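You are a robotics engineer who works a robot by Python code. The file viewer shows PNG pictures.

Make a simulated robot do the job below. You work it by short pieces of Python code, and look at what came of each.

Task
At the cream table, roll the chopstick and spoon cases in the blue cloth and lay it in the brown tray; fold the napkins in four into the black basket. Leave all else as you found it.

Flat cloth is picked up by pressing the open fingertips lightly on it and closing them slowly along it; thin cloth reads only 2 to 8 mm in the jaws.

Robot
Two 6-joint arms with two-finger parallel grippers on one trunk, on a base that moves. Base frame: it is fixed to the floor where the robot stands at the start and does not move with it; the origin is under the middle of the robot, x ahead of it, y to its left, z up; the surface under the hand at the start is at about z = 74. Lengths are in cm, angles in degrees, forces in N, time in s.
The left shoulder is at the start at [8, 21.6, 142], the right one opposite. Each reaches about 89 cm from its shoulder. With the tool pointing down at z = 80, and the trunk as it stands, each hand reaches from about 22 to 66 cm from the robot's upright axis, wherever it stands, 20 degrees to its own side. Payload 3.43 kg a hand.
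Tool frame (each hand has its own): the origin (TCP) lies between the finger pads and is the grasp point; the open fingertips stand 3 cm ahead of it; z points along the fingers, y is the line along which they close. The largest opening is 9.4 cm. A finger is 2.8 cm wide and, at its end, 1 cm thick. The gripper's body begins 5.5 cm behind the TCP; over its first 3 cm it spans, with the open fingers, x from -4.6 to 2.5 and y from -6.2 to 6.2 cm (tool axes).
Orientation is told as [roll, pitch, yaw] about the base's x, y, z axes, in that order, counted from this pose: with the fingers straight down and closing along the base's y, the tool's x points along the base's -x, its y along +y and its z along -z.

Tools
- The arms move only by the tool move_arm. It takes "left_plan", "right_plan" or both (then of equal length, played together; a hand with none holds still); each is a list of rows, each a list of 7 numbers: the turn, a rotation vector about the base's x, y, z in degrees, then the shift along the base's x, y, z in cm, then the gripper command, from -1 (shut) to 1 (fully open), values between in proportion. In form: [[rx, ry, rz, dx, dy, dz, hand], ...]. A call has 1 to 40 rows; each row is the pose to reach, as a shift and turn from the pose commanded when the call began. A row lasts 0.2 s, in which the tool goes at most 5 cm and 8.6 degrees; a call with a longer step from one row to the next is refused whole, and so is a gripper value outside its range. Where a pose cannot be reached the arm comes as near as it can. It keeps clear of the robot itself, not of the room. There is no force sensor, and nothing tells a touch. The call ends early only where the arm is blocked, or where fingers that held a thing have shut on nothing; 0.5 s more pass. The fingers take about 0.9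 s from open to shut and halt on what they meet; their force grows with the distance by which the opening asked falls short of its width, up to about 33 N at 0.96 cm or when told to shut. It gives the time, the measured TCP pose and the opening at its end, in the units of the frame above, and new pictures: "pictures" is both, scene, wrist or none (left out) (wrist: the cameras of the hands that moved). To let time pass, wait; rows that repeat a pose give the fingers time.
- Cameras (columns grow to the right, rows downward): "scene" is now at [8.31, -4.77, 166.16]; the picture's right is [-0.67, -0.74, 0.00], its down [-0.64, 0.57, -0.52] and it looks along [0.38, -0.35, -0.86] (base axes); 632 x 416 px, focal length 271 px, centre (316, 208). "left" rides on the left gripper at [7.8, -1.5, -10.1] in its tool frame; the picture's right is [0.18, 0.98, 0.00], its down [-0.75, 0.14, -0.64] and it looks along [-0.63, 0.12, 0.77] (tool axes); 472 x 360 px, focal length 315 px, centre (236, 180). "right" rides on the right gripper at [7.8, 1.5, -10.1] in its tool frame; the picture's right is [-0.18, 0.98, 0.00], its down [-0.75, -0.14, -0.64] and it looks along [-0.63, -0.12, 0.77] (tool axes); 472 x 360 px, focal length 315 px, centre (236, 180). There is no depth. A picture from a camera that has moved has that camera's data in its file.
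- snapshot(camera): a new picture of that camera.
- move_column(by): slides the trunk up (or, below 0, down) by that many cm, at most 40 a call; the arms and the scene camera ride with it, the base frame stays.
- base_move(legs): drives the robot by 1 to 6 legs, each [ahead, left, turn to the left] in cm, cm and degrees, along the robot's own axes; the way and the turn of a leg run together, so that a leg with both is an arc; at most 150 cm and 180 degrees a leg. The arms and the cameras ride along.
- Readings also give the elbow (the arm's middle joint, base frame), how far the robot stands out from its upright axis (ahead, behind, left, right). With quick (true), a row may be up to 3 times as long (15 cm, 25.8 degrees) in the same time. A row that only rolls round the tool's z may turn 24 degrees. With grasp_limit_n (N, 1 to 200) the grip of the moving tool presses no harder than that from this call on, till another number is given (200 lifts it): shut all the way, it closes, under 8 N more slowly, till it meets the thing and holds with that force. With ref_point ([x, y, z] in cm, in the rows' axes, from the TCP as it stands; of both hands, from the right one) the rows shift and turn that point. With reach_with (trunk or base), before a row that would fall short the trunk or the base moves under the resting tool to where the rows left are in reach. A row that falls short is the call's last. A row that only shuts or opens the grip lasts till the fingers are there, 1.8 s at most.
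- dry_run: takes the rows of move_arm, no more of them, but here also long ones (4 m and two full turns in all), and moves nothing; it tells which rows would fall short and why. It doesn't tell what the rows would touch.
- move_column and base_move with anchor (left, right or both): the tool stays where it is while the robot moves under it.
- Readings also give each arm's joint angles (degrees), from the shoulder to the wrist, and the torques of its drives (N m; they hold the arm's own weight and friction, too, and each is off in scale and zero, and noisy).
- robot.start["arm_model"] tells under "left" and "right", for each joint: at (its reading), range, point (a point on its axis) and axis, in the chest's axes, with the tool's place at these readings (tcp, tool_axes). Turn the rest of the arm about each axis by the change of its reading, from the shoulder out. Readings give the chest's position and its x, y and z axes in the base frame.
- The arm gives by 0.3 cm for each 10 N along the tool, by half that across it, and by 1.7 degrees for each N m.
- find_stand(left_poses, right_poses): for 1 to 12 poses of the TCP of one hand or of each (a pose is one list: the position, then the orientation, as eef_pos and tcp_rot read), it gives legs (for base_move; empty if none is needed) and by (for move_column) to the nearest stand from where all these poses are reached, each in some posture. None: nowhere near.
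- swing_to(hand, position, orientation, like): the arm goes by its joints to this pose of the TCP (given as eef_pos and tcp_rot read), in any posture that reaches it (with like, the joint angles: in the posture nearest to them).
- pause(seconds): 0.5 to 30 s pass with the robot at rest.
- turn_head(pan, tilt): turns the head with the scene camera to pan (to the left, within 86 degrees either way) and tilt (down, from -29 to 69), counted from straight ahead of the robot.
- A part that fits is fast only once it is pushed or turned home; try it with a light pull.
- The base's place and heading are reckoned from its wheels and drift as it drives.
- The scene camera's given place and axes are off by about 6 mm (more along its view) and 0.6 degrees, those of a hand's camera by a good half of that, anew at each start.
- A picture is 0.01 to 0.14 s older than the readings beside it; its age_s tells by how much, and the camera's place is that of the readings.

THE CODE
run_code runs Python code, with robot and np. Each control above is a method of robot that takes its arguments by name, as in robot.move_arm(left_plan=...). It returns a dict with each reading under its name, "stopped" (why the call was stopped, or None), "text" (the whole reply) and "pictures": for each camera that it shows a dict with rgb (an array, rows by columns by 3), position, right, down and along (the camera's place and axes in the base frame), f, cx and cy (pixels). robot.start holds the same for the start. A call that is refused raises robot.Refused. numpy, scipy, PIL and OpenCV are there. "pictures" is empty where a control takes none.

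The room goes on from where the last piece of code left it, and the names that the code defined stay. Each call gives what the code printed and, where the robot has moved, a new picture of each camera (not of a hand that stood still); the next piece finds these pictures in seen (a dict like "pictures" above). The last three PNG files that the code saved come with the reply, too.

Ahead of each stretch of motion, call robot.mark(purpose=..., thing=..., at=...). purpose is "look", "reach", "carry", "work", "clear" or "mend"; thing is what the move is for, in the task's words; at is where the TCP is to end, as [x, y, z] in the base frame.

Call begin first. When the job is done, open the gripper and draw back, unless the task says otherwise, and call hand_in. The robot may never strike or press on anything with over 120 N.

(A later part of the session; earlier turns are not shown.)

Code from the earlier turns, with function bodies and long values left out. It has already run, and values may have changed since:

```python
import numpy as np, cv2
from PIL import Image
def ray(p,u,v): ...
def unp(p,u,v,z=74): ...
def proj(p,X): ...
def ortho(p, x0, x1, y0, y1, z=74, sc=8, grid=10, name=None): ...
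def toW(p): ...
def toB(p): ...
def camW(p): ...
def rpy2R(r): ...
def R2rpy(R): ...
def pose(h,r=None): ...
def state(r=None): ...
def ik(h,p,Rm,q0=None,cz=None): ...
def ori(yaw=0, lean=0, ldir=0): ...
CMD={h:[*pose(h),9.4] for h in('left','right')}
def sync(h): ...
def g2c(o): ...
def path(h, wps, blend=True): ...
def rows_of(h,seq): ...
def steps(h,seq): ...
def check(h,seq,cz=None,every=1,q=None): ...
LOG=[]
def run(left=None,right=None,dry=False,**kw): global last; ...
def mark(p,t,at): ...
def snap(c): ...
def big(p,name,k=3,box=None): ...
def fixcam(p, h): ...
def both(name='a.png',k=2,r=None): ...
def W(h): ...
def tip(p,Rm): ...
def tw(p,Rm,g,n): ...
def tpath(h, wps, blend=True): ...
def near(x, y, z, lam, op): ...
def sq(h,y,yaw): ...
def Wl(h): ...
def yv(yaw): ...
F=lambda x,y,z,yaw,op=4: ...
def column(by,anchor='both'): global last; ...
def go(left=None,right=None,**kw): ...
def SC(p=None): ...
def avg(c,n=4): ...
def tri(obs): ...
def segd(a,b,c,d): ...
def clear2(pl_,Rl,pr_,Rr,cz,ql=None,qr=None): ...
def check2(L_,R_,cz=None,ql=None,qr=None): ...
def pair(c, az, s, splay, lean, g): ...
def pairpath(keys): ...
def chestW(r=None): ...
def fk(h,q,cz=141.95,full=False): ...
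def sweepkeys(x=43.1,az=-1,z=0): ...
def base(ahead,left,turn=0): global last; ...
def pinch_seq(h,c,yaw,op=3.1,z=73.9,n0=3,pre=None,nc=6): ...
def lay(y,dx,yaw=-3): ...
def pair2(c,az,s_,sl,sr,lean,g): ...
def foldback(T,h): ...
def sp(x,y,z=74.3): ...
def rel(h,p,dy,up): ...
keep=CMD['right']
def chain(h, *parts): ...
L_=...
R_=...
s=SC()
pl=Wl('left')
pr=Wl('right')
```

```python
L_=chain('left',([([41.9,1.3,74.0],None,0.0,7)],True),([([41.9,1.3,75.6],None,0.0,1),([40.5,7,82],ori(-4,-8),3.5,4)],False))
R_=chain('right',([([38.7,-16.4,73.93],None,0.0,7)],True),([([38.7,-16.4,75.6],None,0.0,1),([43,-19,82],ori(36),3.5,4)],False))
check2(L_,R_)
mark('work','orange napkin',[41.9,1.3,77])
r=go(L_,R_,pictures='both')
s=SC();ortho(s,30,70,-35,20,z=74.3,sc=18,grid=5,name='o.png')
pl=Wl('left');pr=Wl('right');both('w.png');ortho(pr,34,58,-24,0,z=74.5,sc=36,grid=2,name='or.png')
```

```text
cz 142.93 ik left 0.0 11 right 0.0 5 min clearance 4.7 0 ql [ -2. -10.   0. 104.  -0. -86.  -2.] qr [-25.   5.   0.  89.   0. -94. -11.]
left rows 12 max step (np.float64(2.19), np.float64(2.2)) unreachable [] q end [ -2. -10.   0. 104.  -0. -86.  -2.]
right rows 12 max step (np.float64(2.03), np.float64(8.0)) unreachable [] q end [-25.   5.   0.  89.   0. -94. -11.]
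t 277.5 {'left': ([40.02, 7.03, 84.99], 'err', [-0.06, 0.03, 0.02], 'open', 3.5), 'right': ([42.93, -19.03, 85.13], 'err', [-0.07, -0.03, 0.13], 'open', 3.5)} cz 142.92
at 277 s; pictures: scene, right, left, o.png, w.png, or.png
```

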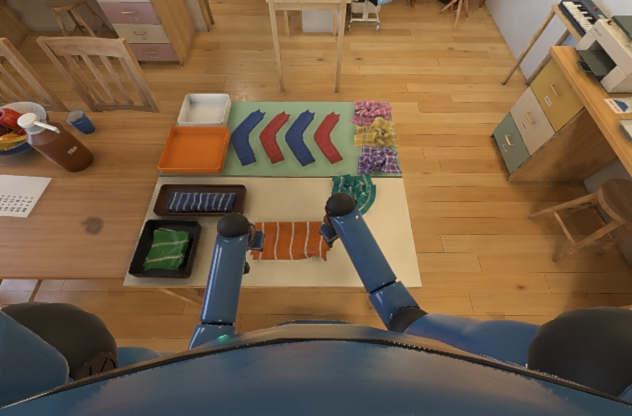

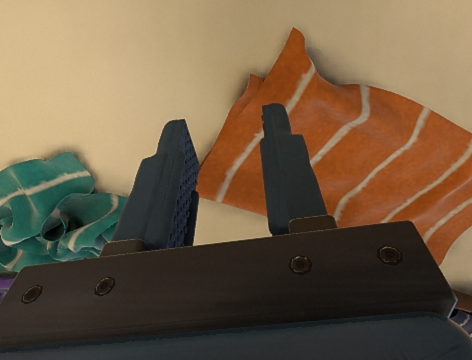

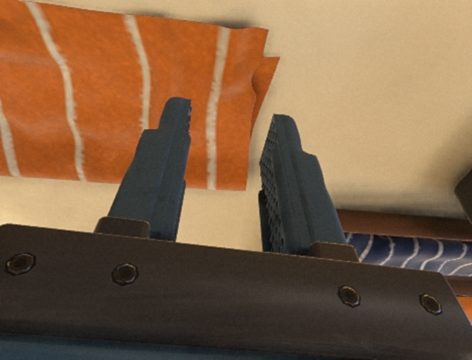

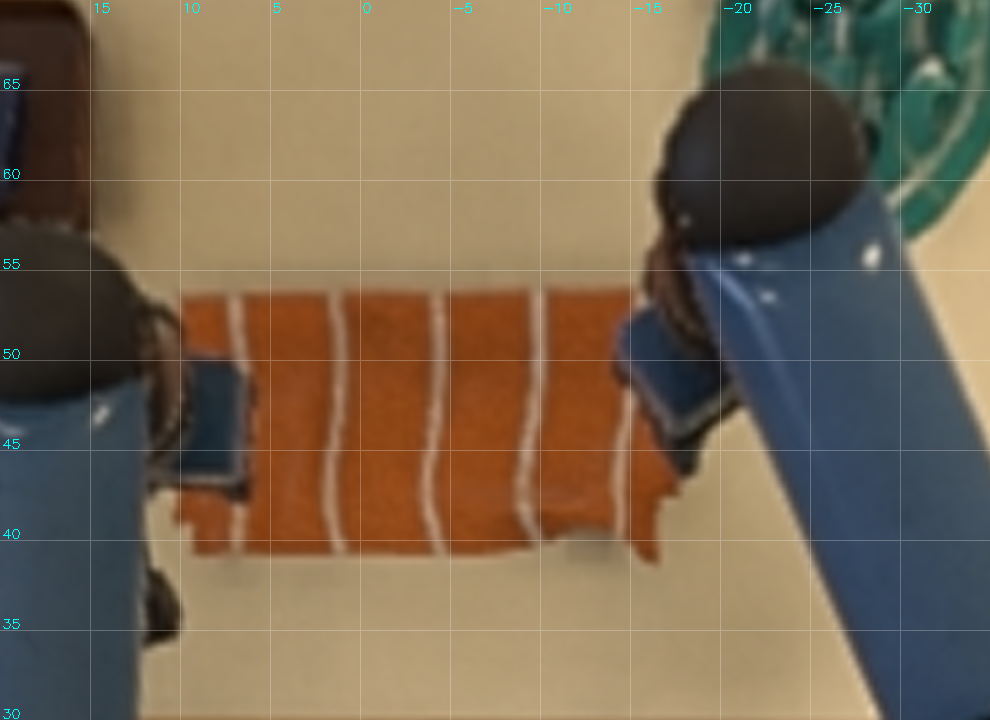

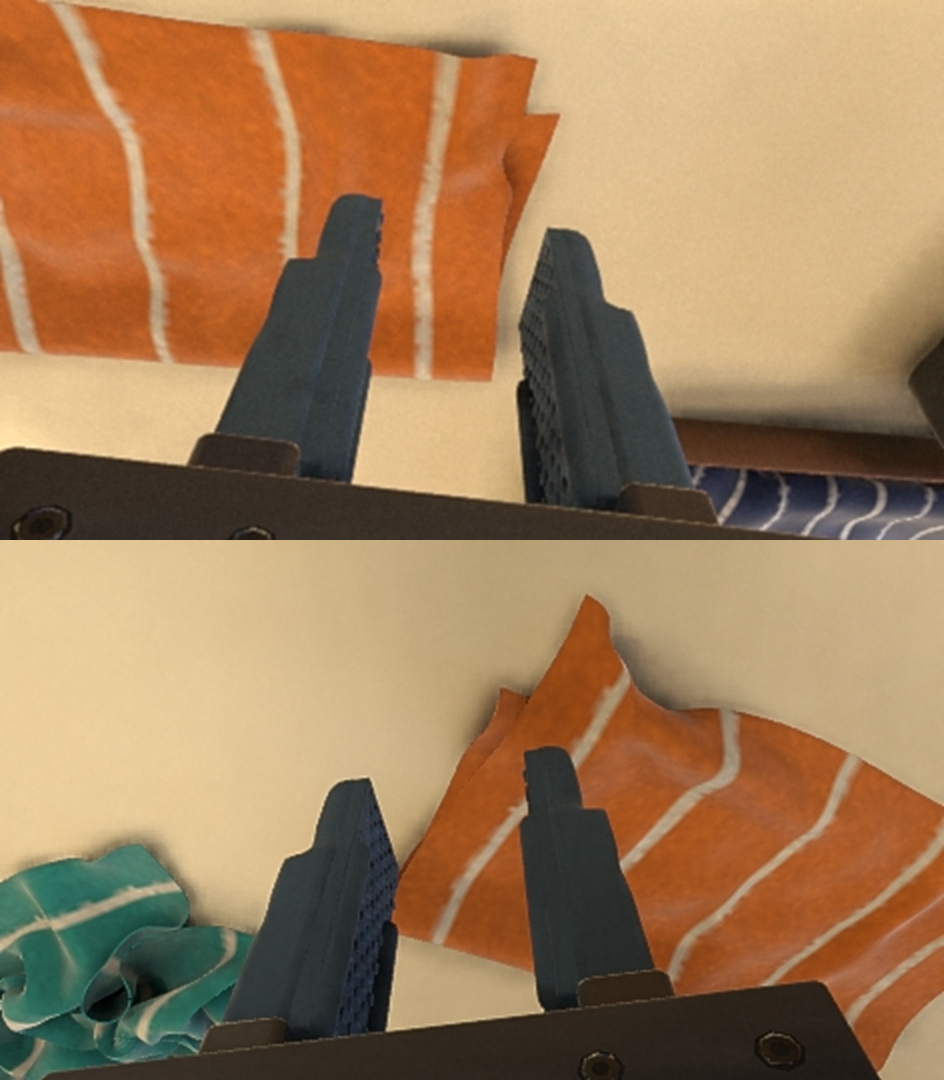

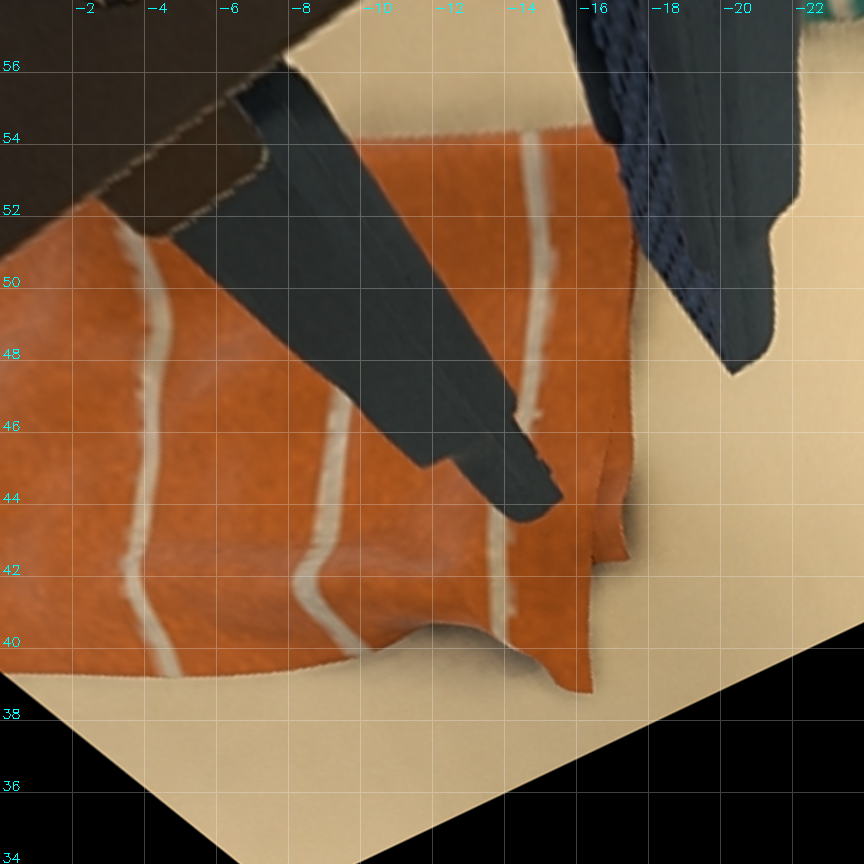

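```python
ortho(pl,34,58,-12,12,z=74.4,sc=30,grid=2,name='ol.png')
for cz in (131,133,135,137):
  for az in (-3,):
   for (sl,sr) in ((13,13),(14,11),(12,12)):
    a,b=pair2([47.6,-4.0,74.1],az,9.4,sl,sr,0,3.5)
    ql,el,qr,er,d=clear2(a[0],a[1],b[0],b[1],cz,[-20,20,0,90,0,-90,0],[-30,30,0,60,0,-90,-140])
    print(cz,az,sl,sr,round(el,2),round(er,2),round(d,1),np.round(ql),np.round(qr))
for i,t in enumerate(LOG[-60:]):
    if 'tcp_rot' in t:
        l=[x for x in t.split('\n') if x.startswith(('time_s','left_eef','right_eef','right_tcp_rot','chest pos','robot x','left_opening','right_opening'))]
        if abs(float(l[[k.startswith('right_tcp') for k in l].index(True)].split(',')[-1].strip(' ]')))>150: print(' | '.join(l))
```

```text
131 -3 13 13 0.0 0.0 3.5 [-21.  -6.   0. 107.  -4. -89.  18.] [ -32.   45.    0.   32.    7.  -87. -147.]
131 -3 14 11 0.0 0.0 3.1 [-21.  -7.   0. 108.  -4. -88.  18.] [ -32.   42.    0.   37.    6.  -89. -146.]
131 -3 12 12 0.0 0.0 2.8 [-21.  -6.   0. 107.  -4. -90.  18.] [ -32.   43.    0.   35.    7.  -88. -146.]
133 -3 13 13 0.0 0.08 4.9 [-21.  -6.   0. 104.  -4. -85.  18.] [ -32.   52.    0.   12.    8.  -76. -148.]
133 -3 14 11 0.0 0.0 3.9 [-21.  -7.   0. 104.  -4. -84.  19.] [ -32.   45.    0.   27.    6.  -82. -146.]
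133 -3 12 12 0.0 0.0 3.8 [-21.  -6.   0. 103.  -4. -86.  18.] [ -32.   48.    0.   22.    7.  -80. -147.]
135 -3 13 13 0.0 0.98 4.3 [-21.  -6.   0. 100.  -4. -81.  19.] [ -32.   51.    0.   12.    8.  -73. -148.]
135 -3 14 11 0.0 0.44 4.5 [-21.  -7.   0. 100.  -5. -80.  19.] [ -32.   51.    0.   12.    7.  -72. -148.]
135 -3 12 12 0.0 0.71 4.1 [-21.  -6.   0. 100.  -4. -83.  18.] [ -32.   51.    0.   12.    7.  -73. -148.]
137 -3 13 13 0.0 1.93 3.7 [-21.  -6.   0.  96.  -4. -78.  19.] [ -32.   49.    0.   12.    8.  -71. -148.]
137 -3 14 11 0.0 1.4 3.9 [-21.  -7.   0.  97.  -5. -77.  19.] [ -32.   49.    0.   12.    7.  -70. -148.]
137 -3 12 12 0.0 1.66 3.5 [-21.  -5.   0.  96.  -4. -79.  19.] [ -32.   49.    0.   12.    7.  -70. -148.]
time_s: 169.0 | left_eef_pos: [49.92, -36.87, 80.9] | left_opening: 3.23 | right_eef_pos: [60.48, -40.6, 80.88] | right_tcp_rot: [0.5, -11.3, 160.1] | right_opening: 3.42 | robot x, y, heading: [8.4, -32.11, -11.7] | chest position: [8.44, -31.9, 137.12]
time_s: 174.3 | left_eef_pos: [49.94, -36.96, 77.36] | left_opening: 0.19 | right_eef_pos: [60.49, -40.67, 77.29] | right_tcp_rot: [-0.2, -10.7, 160.6] | right_opening: 0.23 | robot x, y, heading: [8.4, -32.11, -11.7] | chest position: [8.32, -31.89, 137.12]
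time_s: 177.3 | left_eef_pos: [49.39, -20.93, 95.74] | left_opening: 0.19 | right_eef_pos: [60.3, -23.45, 95.75] | right_tcp_rot: [-18.5, -10.4, 170.7] | right_opening: 0.19 | robot x, y, heading: [8.4, -32.11, -11.7] | chest position: [8.44, -31.96, 137.11]
time_s: 187.8 | left_eef_pos: [51.59, -7.25, 78.68] | left_opening: 0.19 | right_eef_pos: [62.39, -9.69, 78.68] | right_tcp_rot: [-26.4, -10.0, 172.0] | right_opening: 0.19 | robot x, y, heading: [12.31, -11.73, -12.1] | chest position: [12.62, -11.79, 137.12]
time_s: 191.0 | left_eef_pos: [48.82, -13.37, 90.94] | left_opening: 2.81 | right_eef_pos: [63.38, -16.67, 90.94] | right_tcp_rot: [-12.3, -8.8, 169.1] | right_opening: 2.89 | robot x, y, heading: [12.31, -11.73, -12.1] | chest position: [12.62, -11.78, 137.12]
at 277 s; pictures: ol.png
```

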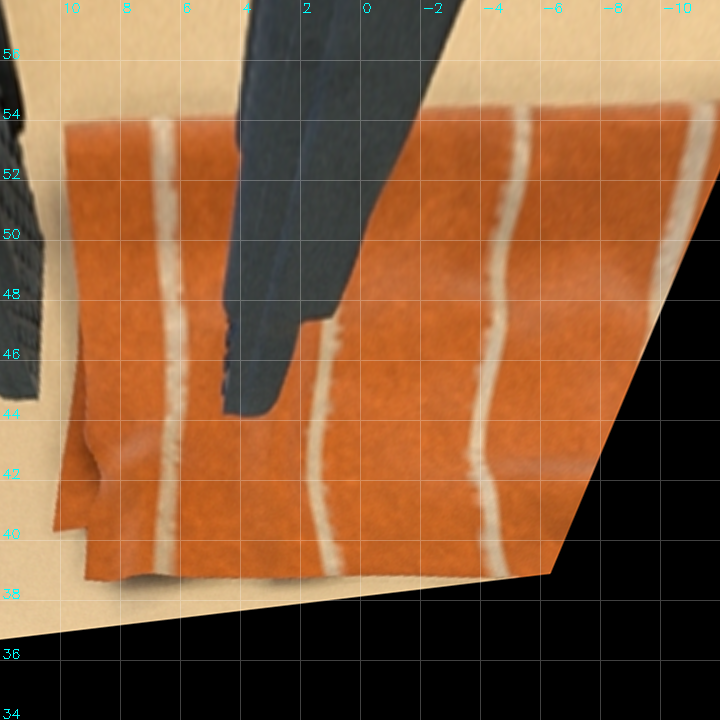

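```python
az=1;cc=np.array([47.6,-4.0]);S=9.4
a,b=pair2([*cc,88.5],az,S,13,12,0,3.5)
L_=path('left',[(a[0]+[-2,7,0],None,3.5,9),(a[0],a[1],3.5,10)])
R_=path('right',[(b[0],b[1],3.5,19)])
check2(L_,R_); d=run(L_,R_,dry=True)
print(steps('left',L_),steps('right',R_))
a2,b2=pair2([*cc,74.1],az,S,13,12,0,3.5)
print([np.round(v,1) for v in clear2(a2[0],a2[1],b2[0],b2[1],131.5,[-20,20,0,90,0,-90,0],[-30,30,0,60,0,-90,-140])])
if 'every row' in d['text']:
    mark('reach','orange napkin',a2[0])
    r=run(L_,R_)
    column(-11.4,anchor=None)
    print(state())
    s=SC();ortho(s,30,70,-35,20,z=74.3,sc=18,grid=5,name='o.png')
    pl=W('left');pr=W('right')
    Image.fromarray(np.hstack([pl['rgb'],pr['rgb']])).resize((1888,720),Image.LANCZOS).save('w.png')
```

```text
cz 142.92 ik left 0.0 4 right 0.0 16 min clearance 1.7 18 ql [-22.  -5.   0. 111.  -5. -94.  23.] qr [ -33.   42.    0.   41.    6.  -94. -149.]
every row is in reach
(np.float64(1.11), np.float64(0.7)) (np.float64(1.01), np.float64(7.6))
[array([-22.4,  -5.8,   0. , 105.9,  -5.2, -88.2,  23.3]), np.float64(0.0), array([ -32.6,   45.9,    0. ,   28.9,    6.2,  -85.2, -149.8]), np.float64(0.0), np.float64(2.8)]
t 281.9 {'left': ([42.22, -4.07, 91.44], 'err', [-0.01, 0.02, 0.02], 'open', 3.5), 'right': ([52.86, -3.93, 91.46], 'err', [-0.06, -0.03, 0.03], 'open', 3.5)} cz 142.92
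column [5.72, -45.09, 131.51] None [array([  0.02,   0.05, -11.24]), array([ -0.06,  -0.04, -11.34])]
left [42.25 -4.05 80.18] [ -0.2 -13.2   0.9] open 3.5 q [-22.3, -5.4, 0.0, 111.2, -5.0, -93.5, 22.4]
right [52.86 -3.94 80.09] [   0.3  -12.  -179.1] open 3.5 q [-32.6, 42.0, 0.0, 42.2, 6.0, -94.6, -148.6]
chest [ 6.0000e-02 -1.3410e+01  1.3151e+02] t 283.8 stopped None
None
at 284 s; pictures: scene, right, left, o.png, w.png
```

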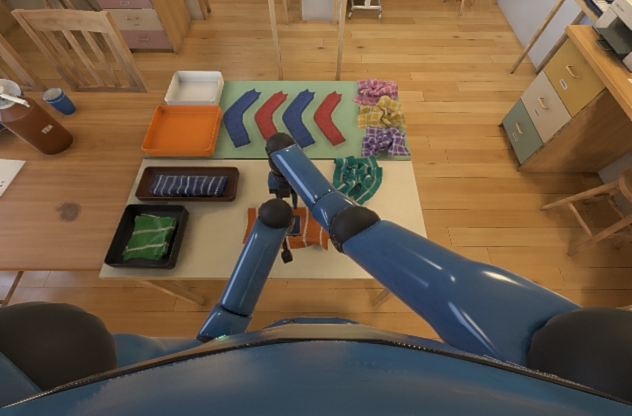

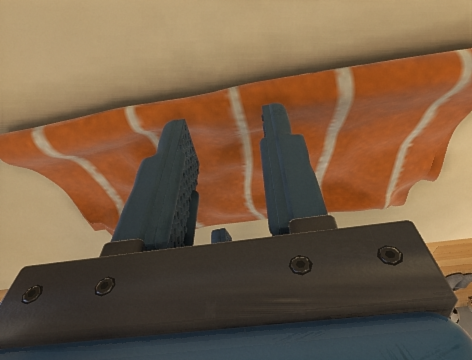

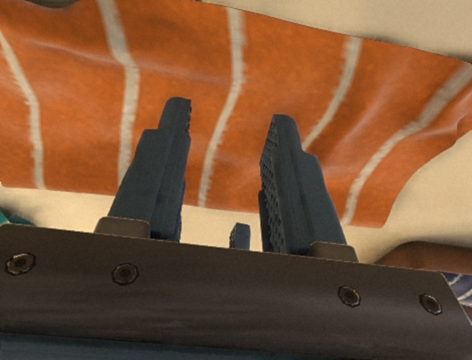

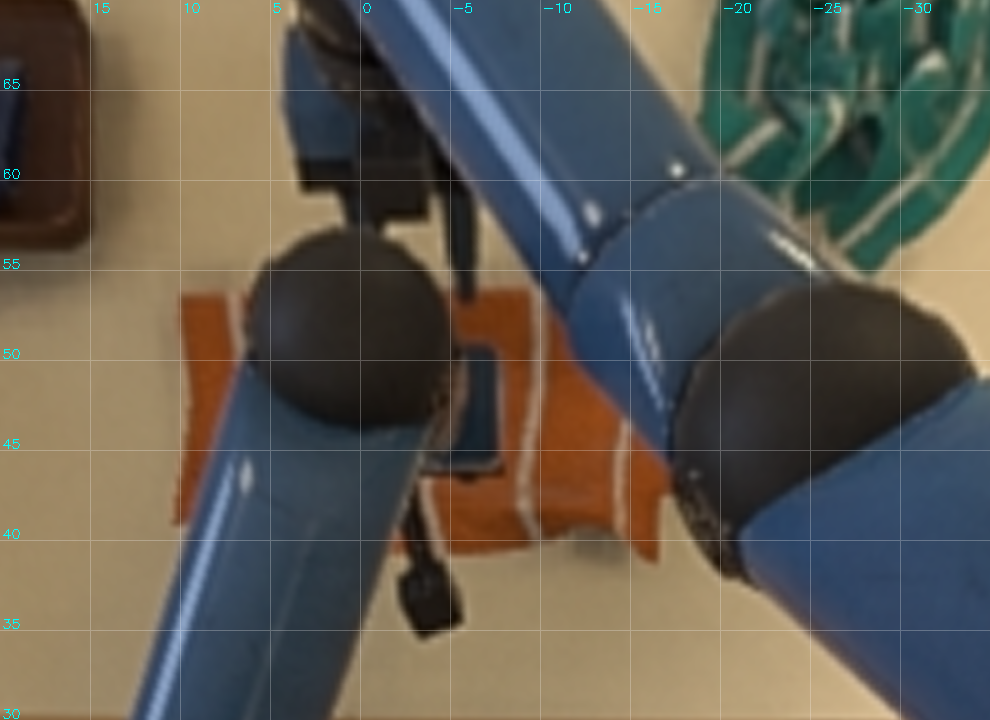

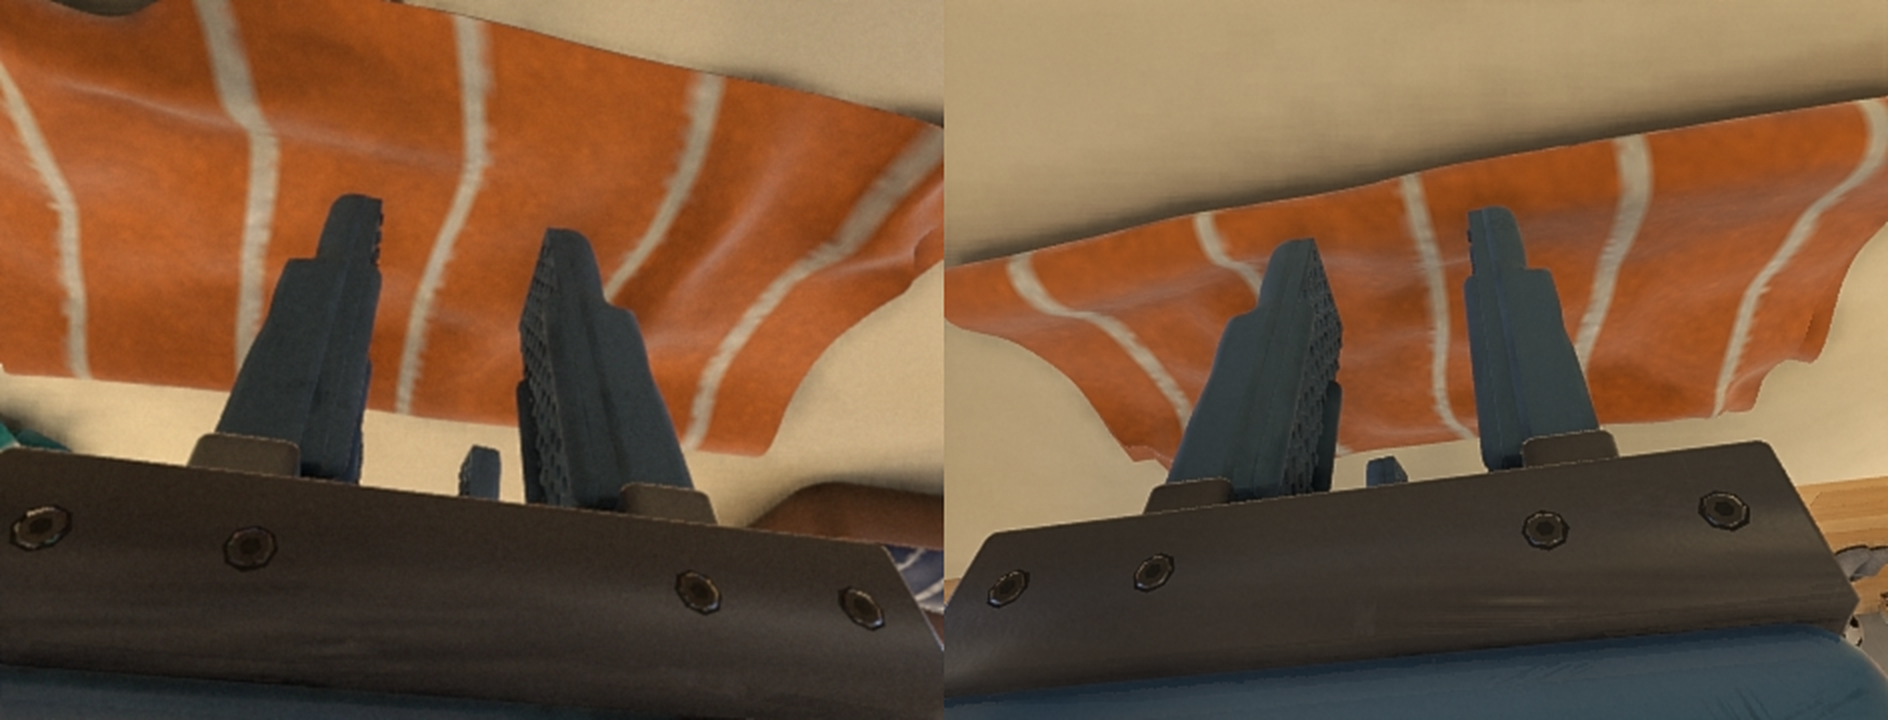

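```python
for z in (74.2,74.8): print(np.round(unp(pr,233,87,z),2),np.round(unp(pl,237,7,z),2))
for h in ('left','right'):
    p,Rm=pose(h)[:2];print(h,np.round(p+3*Rm[:,2],2))
print(tri([(pr,233,87),(pl,202,206)]))
for x in (1,):
    print(np.round(unp(pl,239,80,74.9),2),np.round(unp(pr,241,115,75.2),2))
```

```text
[52.73 -4.52 74.2 ] [38.66 -4.52 74.2 ]
[53.15 -4.57 74.8 ] [38.39 -4.54 74.8 ]
left [42.94 -4.05 77.26]
right [52.24 -3.97 77.16]
(array([53.41, -4.46, 75.18]), [array([-2.8,  0.6]), array([-1.8, -0.4])])
[41.73 -3.77 74.9 ] [51.61 -4.72 75.2 ]
at 284 s; pictures: none, as the robot has not moved
```

```python
az=0;cc=np.array([47.25,-4.1]);S=8.8
def pp2(keys):
    # keys: (c,az,s,sl,sr,lean,g,n); first is the start
    from scipy.interpolate import PchipInterpolator
    T=np.cumsum([0]+[k[7] for k in keys[1:]])
    V=PchipInterpolator(T,np.array([[*k[0],*k[1:7]] for k in keys]))(np.arange(1,T[-1]+1))
    o=[pair2(v[:3],*v[3:]) for v in V]
    return [a for a,b in o],[b for a,b in o]
L_,R_=pp2([([47.6,-4.0,77.2],1,9.4,13,12,0,3.5,0),([*cc,75.6],az,S,13,12,0,3.5,2),([*cc,74.14],az,S,13,12,0,3.5,2)])
for k in range(1,8):
    a,b=pair2([*cc,74.14-.003*k],az,S,13,12,0,3.5*(1-k/7));L_.append(a);R_.append(b)
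check2(L_,R_); d=run(L_,R_,dry=True)
if 'every row' in d['text']:
    mark('reach','orange napkin',L_[-1][0])
    r=run(L_,R_,pictures='wrist');both('w.png')
```

```text
cz 131.51 ik left 0.0 0 right 0.0 3 min clearance 1.7 0 ql [-22.  -6.   0. 106.  -5. -88.  22.] qr [ -33.   43.    0.   35.    6.  -88. -148.]
every row is in reach
t 292.7 {'left': ([42.16, -4.14, 77.38], 'err', [-0.02, -0.04, 0.34], 'open', 0.23), 'right': ([52.28, -4.05, 77.38], 'err', [0.01, 0.05, 0.33], 'open', 0.8)} cz 131.51
at 293 s; pictures: scene, right, left, w.png
```

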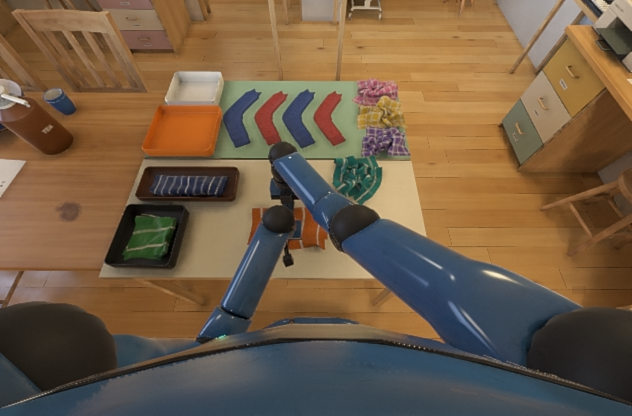

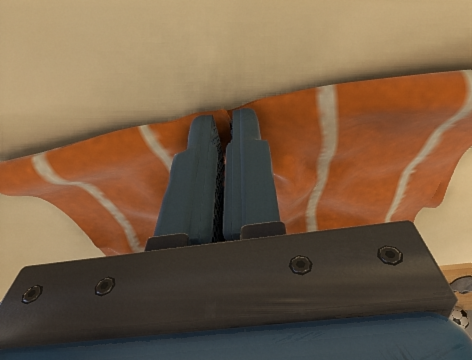

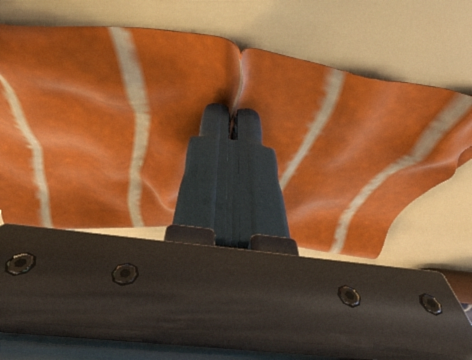

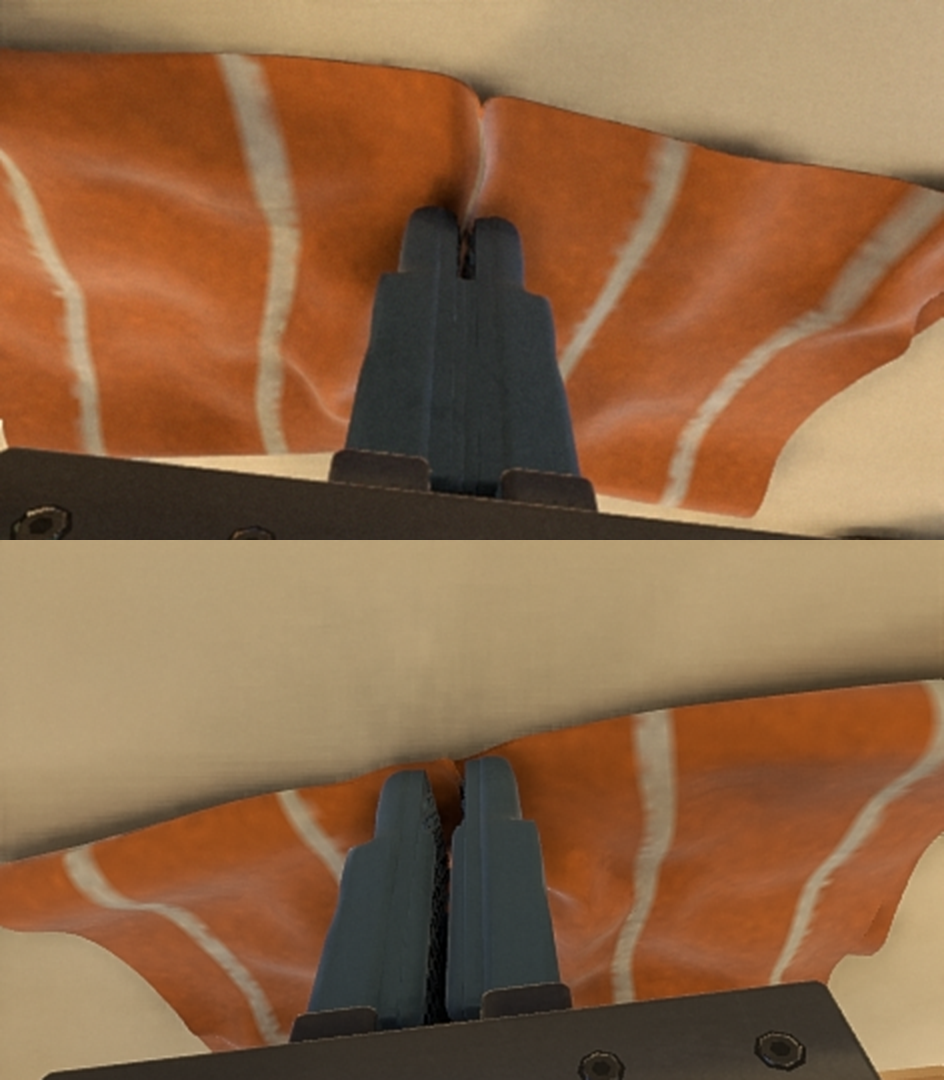

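```python
L_,R_=pp2([([*cc,74.12],az,S,13,12,0,0,0),([*cc,74.35],az,S,13,12,0,0,2),([47.0,-4.0,76.0],-1,S,13,12,0,0,2),([46.2,-3.6,80.0],-2,S,13,12,0,0,3)])
check2(L_,R_); d=run(L_,R_,dry=True)
if 'every row' in d['text']:
    mark('work','orange napkin',L_[-1][0])
    r=run(L_,R_,pictures='both');both('w.png');s=SC();big(s,'s.png',5,(220,170,380,290))
```

```text
cz 131.51 ik left 0.0 2 right 0.0 1 min clearance 1.8 5 ql [-21.  -6.   0. 117.  -4. -99.  19.] qr [ -33.   38.    0.   55.    7. -103. -144.]
every row is in reach
!!  time_s: 294.6
left_eef_pos: [47.98, -43.82, 82.26]
left_tcp_rot: [0.0, -13.2, -13.4]
left_opening: 0.23
left_joint angles: [-22.0, -6.7, 0.0, 116.3, -4.7, -97.2, 19.4]
left_joint torques: [1.76, 7.05, -0.31, 6.92, 0.01, 0.21, 0.09]
left_elbow: [17.6, -25.4, 95.1]
right_eef_pos: [57.85, -46.18, 82.35]
right_tcp_rot: [-0.2, -11.9, 166.6]
right_opening: 0.0
right_joint angles: [-33.3, 37.2, 0.0, 55.0, 7.1, -101.8, -144.4]
right_joint torques: [0.09, 16.98, 0.45, 9.52, 0.32, -0.31, -0.11]
right_elbow: [32.2, -58.8, 104.9]
left joints allow a turn about the tool's z of: [190.0, -150.0]
right joints allow a turn about the tool's z of: [310.0, -20.0]
trunk travel left (down, up): [-64.7, 19.3]
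robot x, y, heading: [5.61, -44.77, -12.0]
stands out: [64.0, 41.0, 33.0, 34.0]
chest position: [5.74, -45.08, 131.5]
chest axes: [[0.9782, -0.2077, -0.0002], [0.2077, 0.9782, -0.0001], [0.0002, 0.0, 1.0]]
head pan, tilt: [0.1, 62.1]
stopped in row 7 (right hand): the held thing left the tool; the commanded pose is now the measured one
{'left': array([ 0.04, -0.1 , -0.66]), 'right': array([ 0.09, -0.04, -0.58])}
Traceback (most recent call last):
  File "code105", line 5, in <module>
    r=run(L_,R_,pictures='both');both('w.png');s=SC();big(s,'s.png',5,(220,170,380,290))
  File "code6", line 80, in run
    print('!! ',r['text']); print(err); raise RuntimeError('stopped or short')
                                        ^^^^^^^^^^^^^^^^^^^^^^^^^^^^^^^^^^^^^^
RuntimeError: stopped or short
at 295 s; pictures: scene, right, left
```

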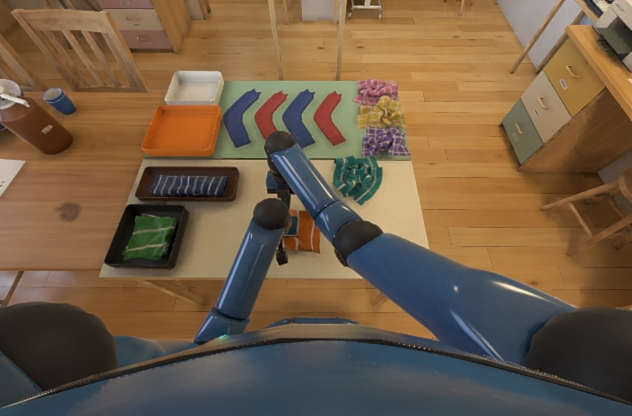

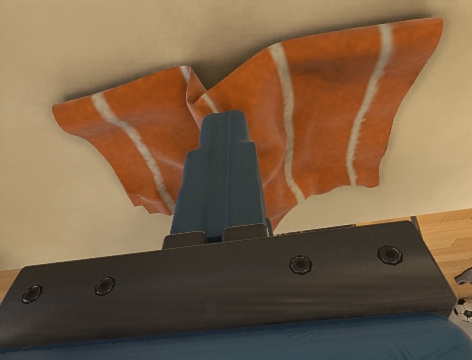

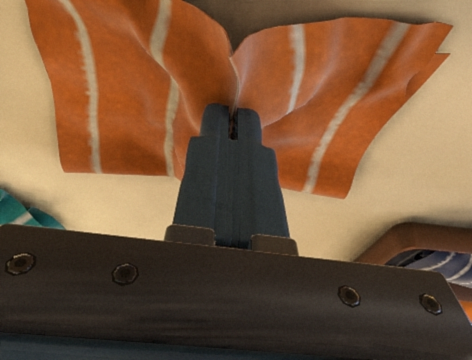

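```python
sync('left');sync('right');CMD['left'][2]=0;CMD['right'][2]=0
state()
pl=W('left');pr=W('right');s=SC()
big(pr,'a.png',4,(40,0,460,250));big(pl,'b.png',3,(0,0,472,250))
ortho(pr,36,60,-18,10,z=74.6,sc=30,grid=2,name='or.png')
```

```text
left [41.17 -3.53 82.26] [ -0.  -13.2  -1.6] open 0.23 q [-22.0, -6.7, 0.0, 116.3, -4.7, -97.2, 19.4]
right [51.31 -3.82 82.35] [ -0.2 -11.9 178.4] open 0.0 q [-33.3, 37.2, 0.0, 55.0, 7.1, -101.8, -144.4]
chest [ 8.000e-02 -1.340e+01  1.315e+02] t 294.6 stopped stopped in row 7 (right hand): the held thing left the tool; the commanded pose is now the measured one
at 295 s; pictures: a.png, b.png, or.png
```

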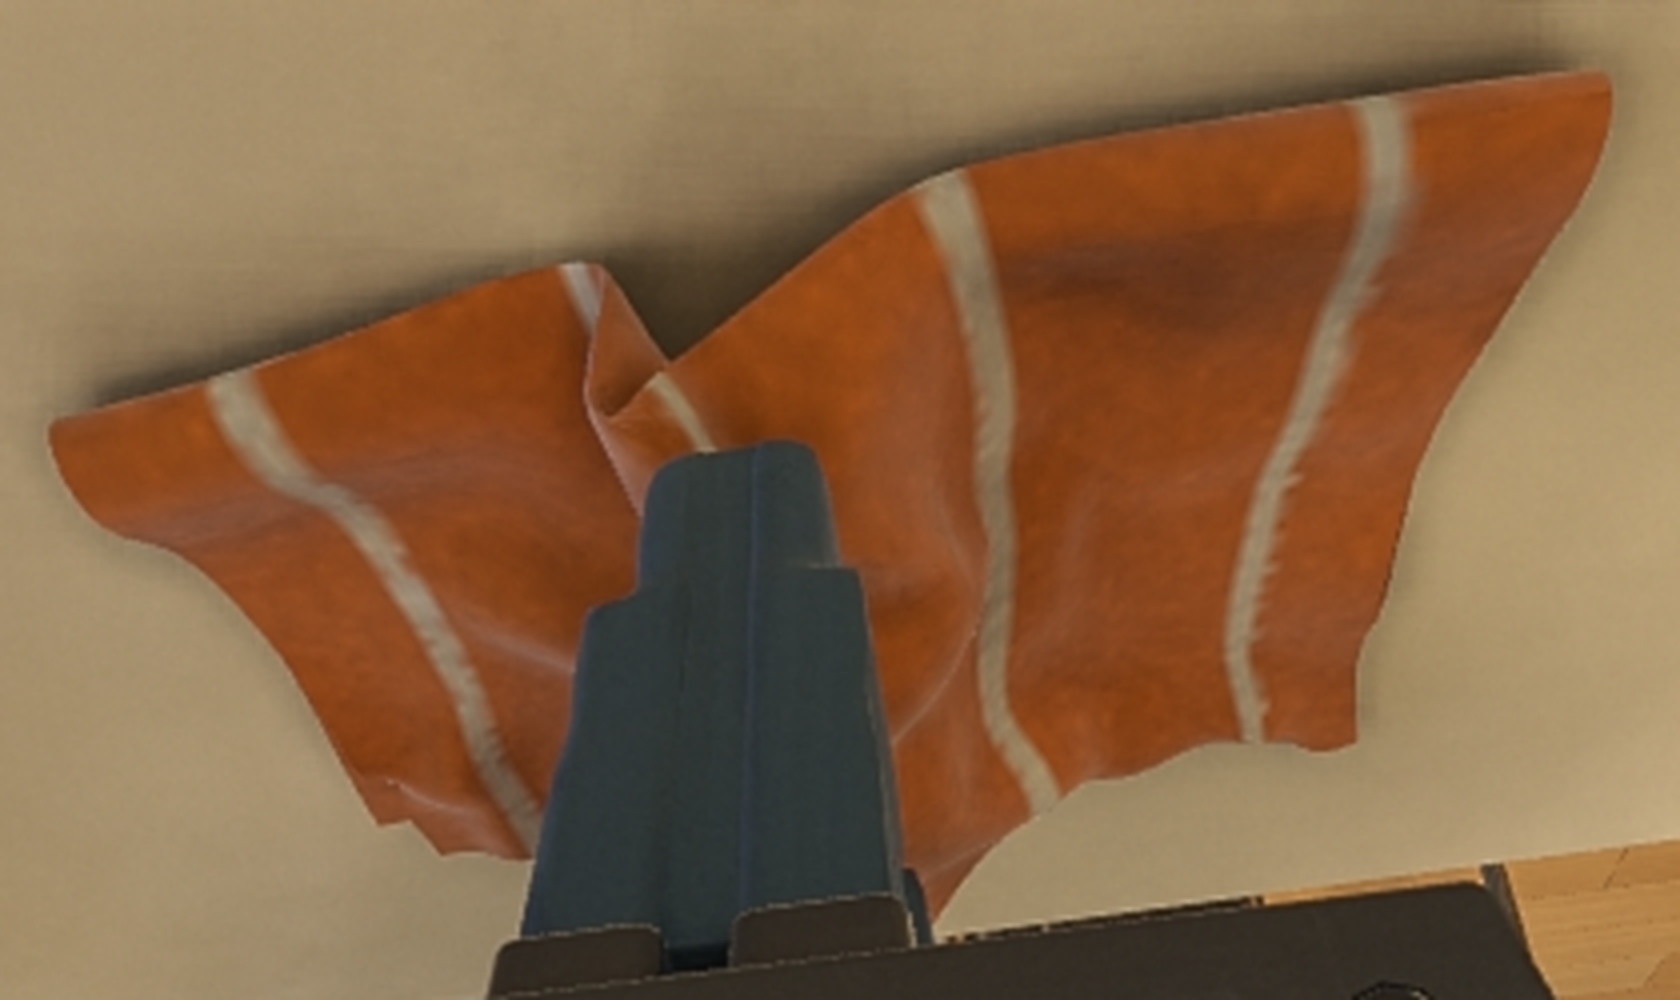

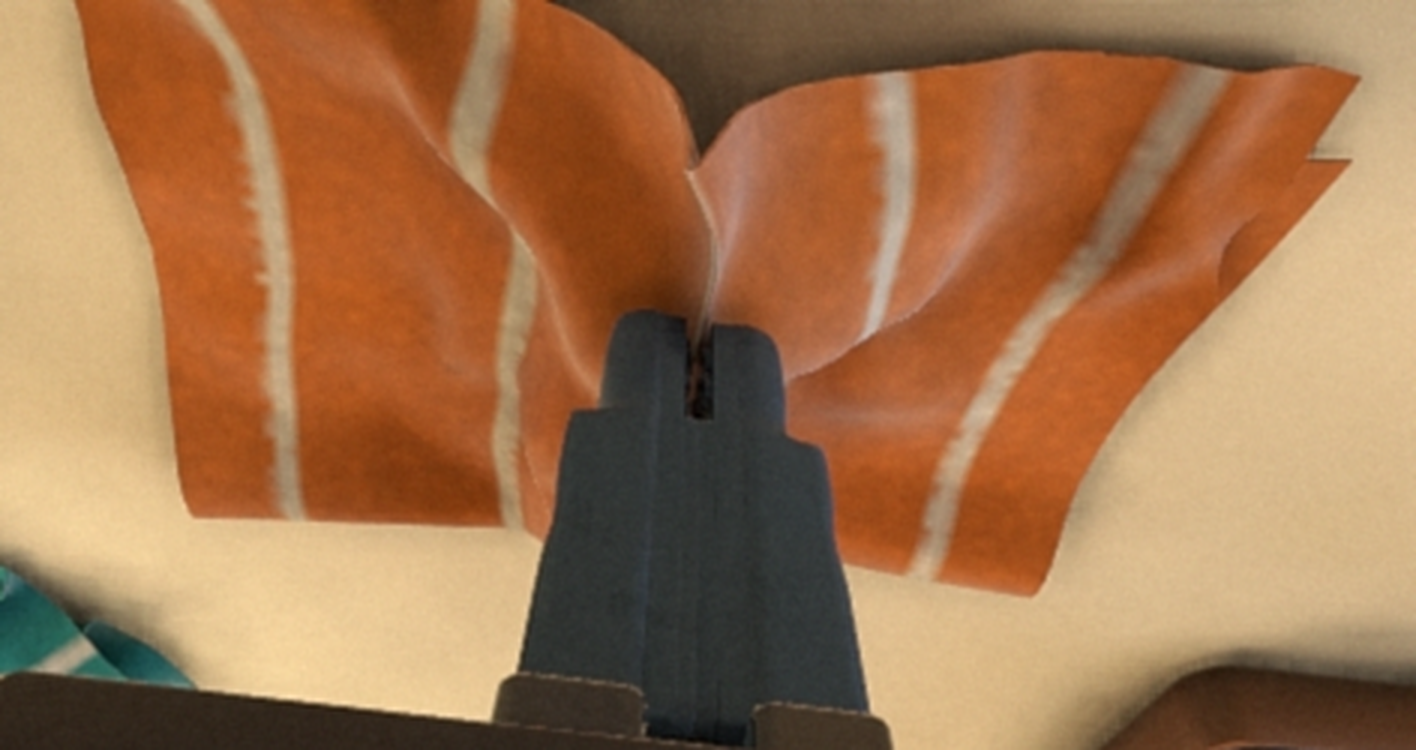

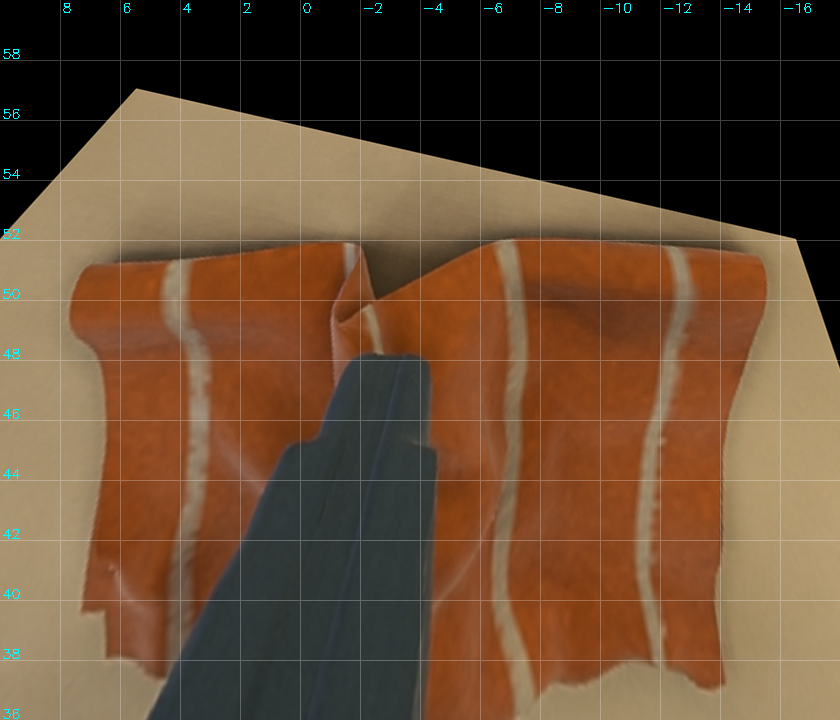

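```python
Rr=ori(180,12,0)
R_=tpath('right',[([50.5,-3.9,79.4],Rr,6.8,4),([50.3,-3.9,78.6],Rr,6.8,1)])
L_=[CMD['left']]*len(R_)
check2(L_,R_)
Rt=tpath('right',[([50.1,-4.1,76.0],Rr,6.8,4)]);check2(L_[:4],Rt)
mark('mend','orange napkin',[50.7,-4.1,79])
r=run(right=R_,pictures='wrist');pr=Wl('right');big(pr,'a.png',4,(40,0,460,250))
```

```text
cz 131.5 ik left 0.0 0 right 0.0 0 min clearance 1.5 4 ql [-22.  -7.   0. 116.  -5. -97.  19.] qr [ -34.   37.    0.   54.    7. -101. -146.]
cz 131.5 ik left 0.0 0 right 0.0 0 min clearance 1.6 3 ql [-22.  -7.   0. 116.  -5. -97.  19.] qr [ -34.   37.    0.   49.    7.  -96. -147.]
t 296.0 {'right': ([50.91, -3.94, 81.53], 'err', [-0.01, -0.04, -0.0], 'open', 6.76)} cz 131.5
at 296 s; pictures: scene, right, a.png
```

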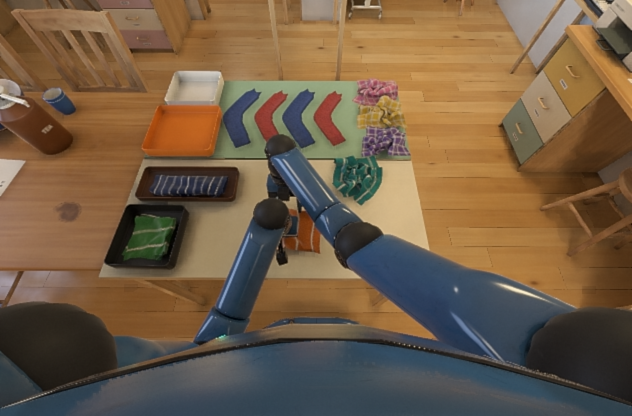

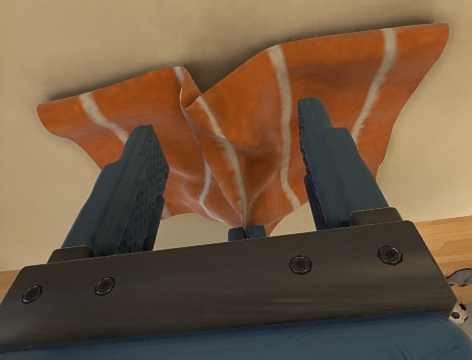

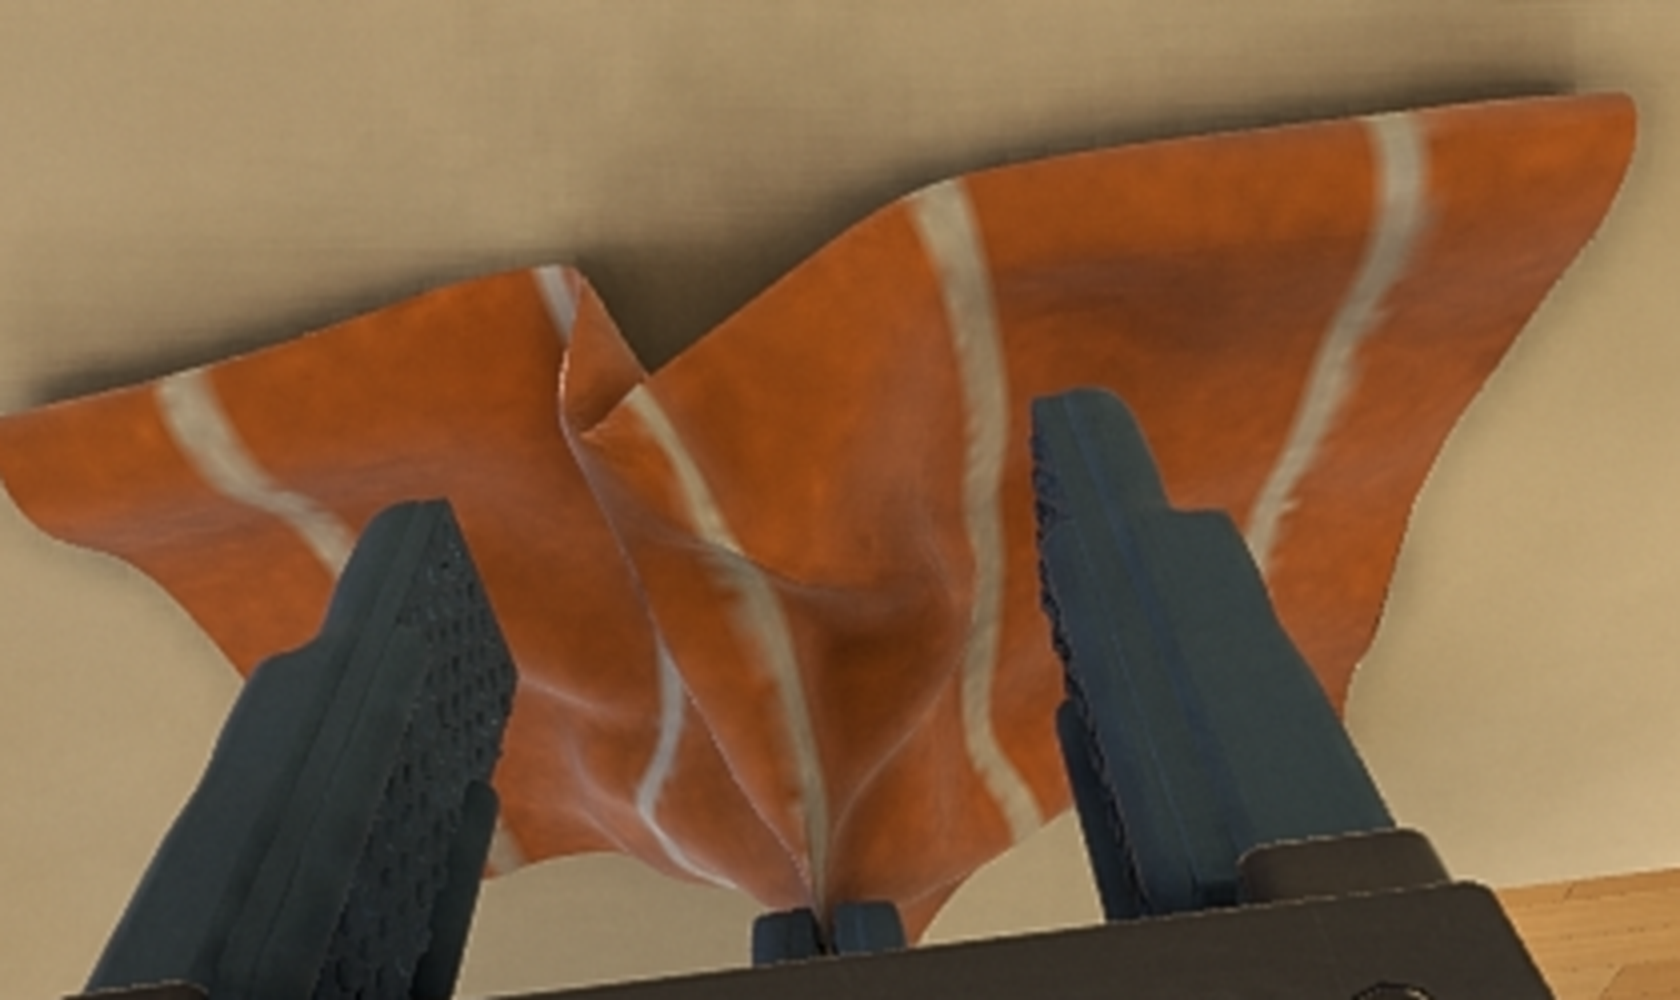

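```python
R_=chain('right',([([49.9,-3.8,75.9],Rr,6.2,3)],True),([([49.9,-3.95,75.9],Rr,0.0,8),([49.9,-3.95,75.92],Rr,0.0,1)],False))
mark('mend','orange napkin',R_[-1][0])
r=run(right=R_,pictures='wrist');pr=Wl('right');big(pr,'a.png',4,(40,0,460,250))
```

```text
t 309.9 {'right': ([50.58, -3.91, 78.85], 'err', [0.05, 0.04, -0.0], 'open', 0.61)} cz 131.5
at 310 s; pictures: scene, right, a.png
```

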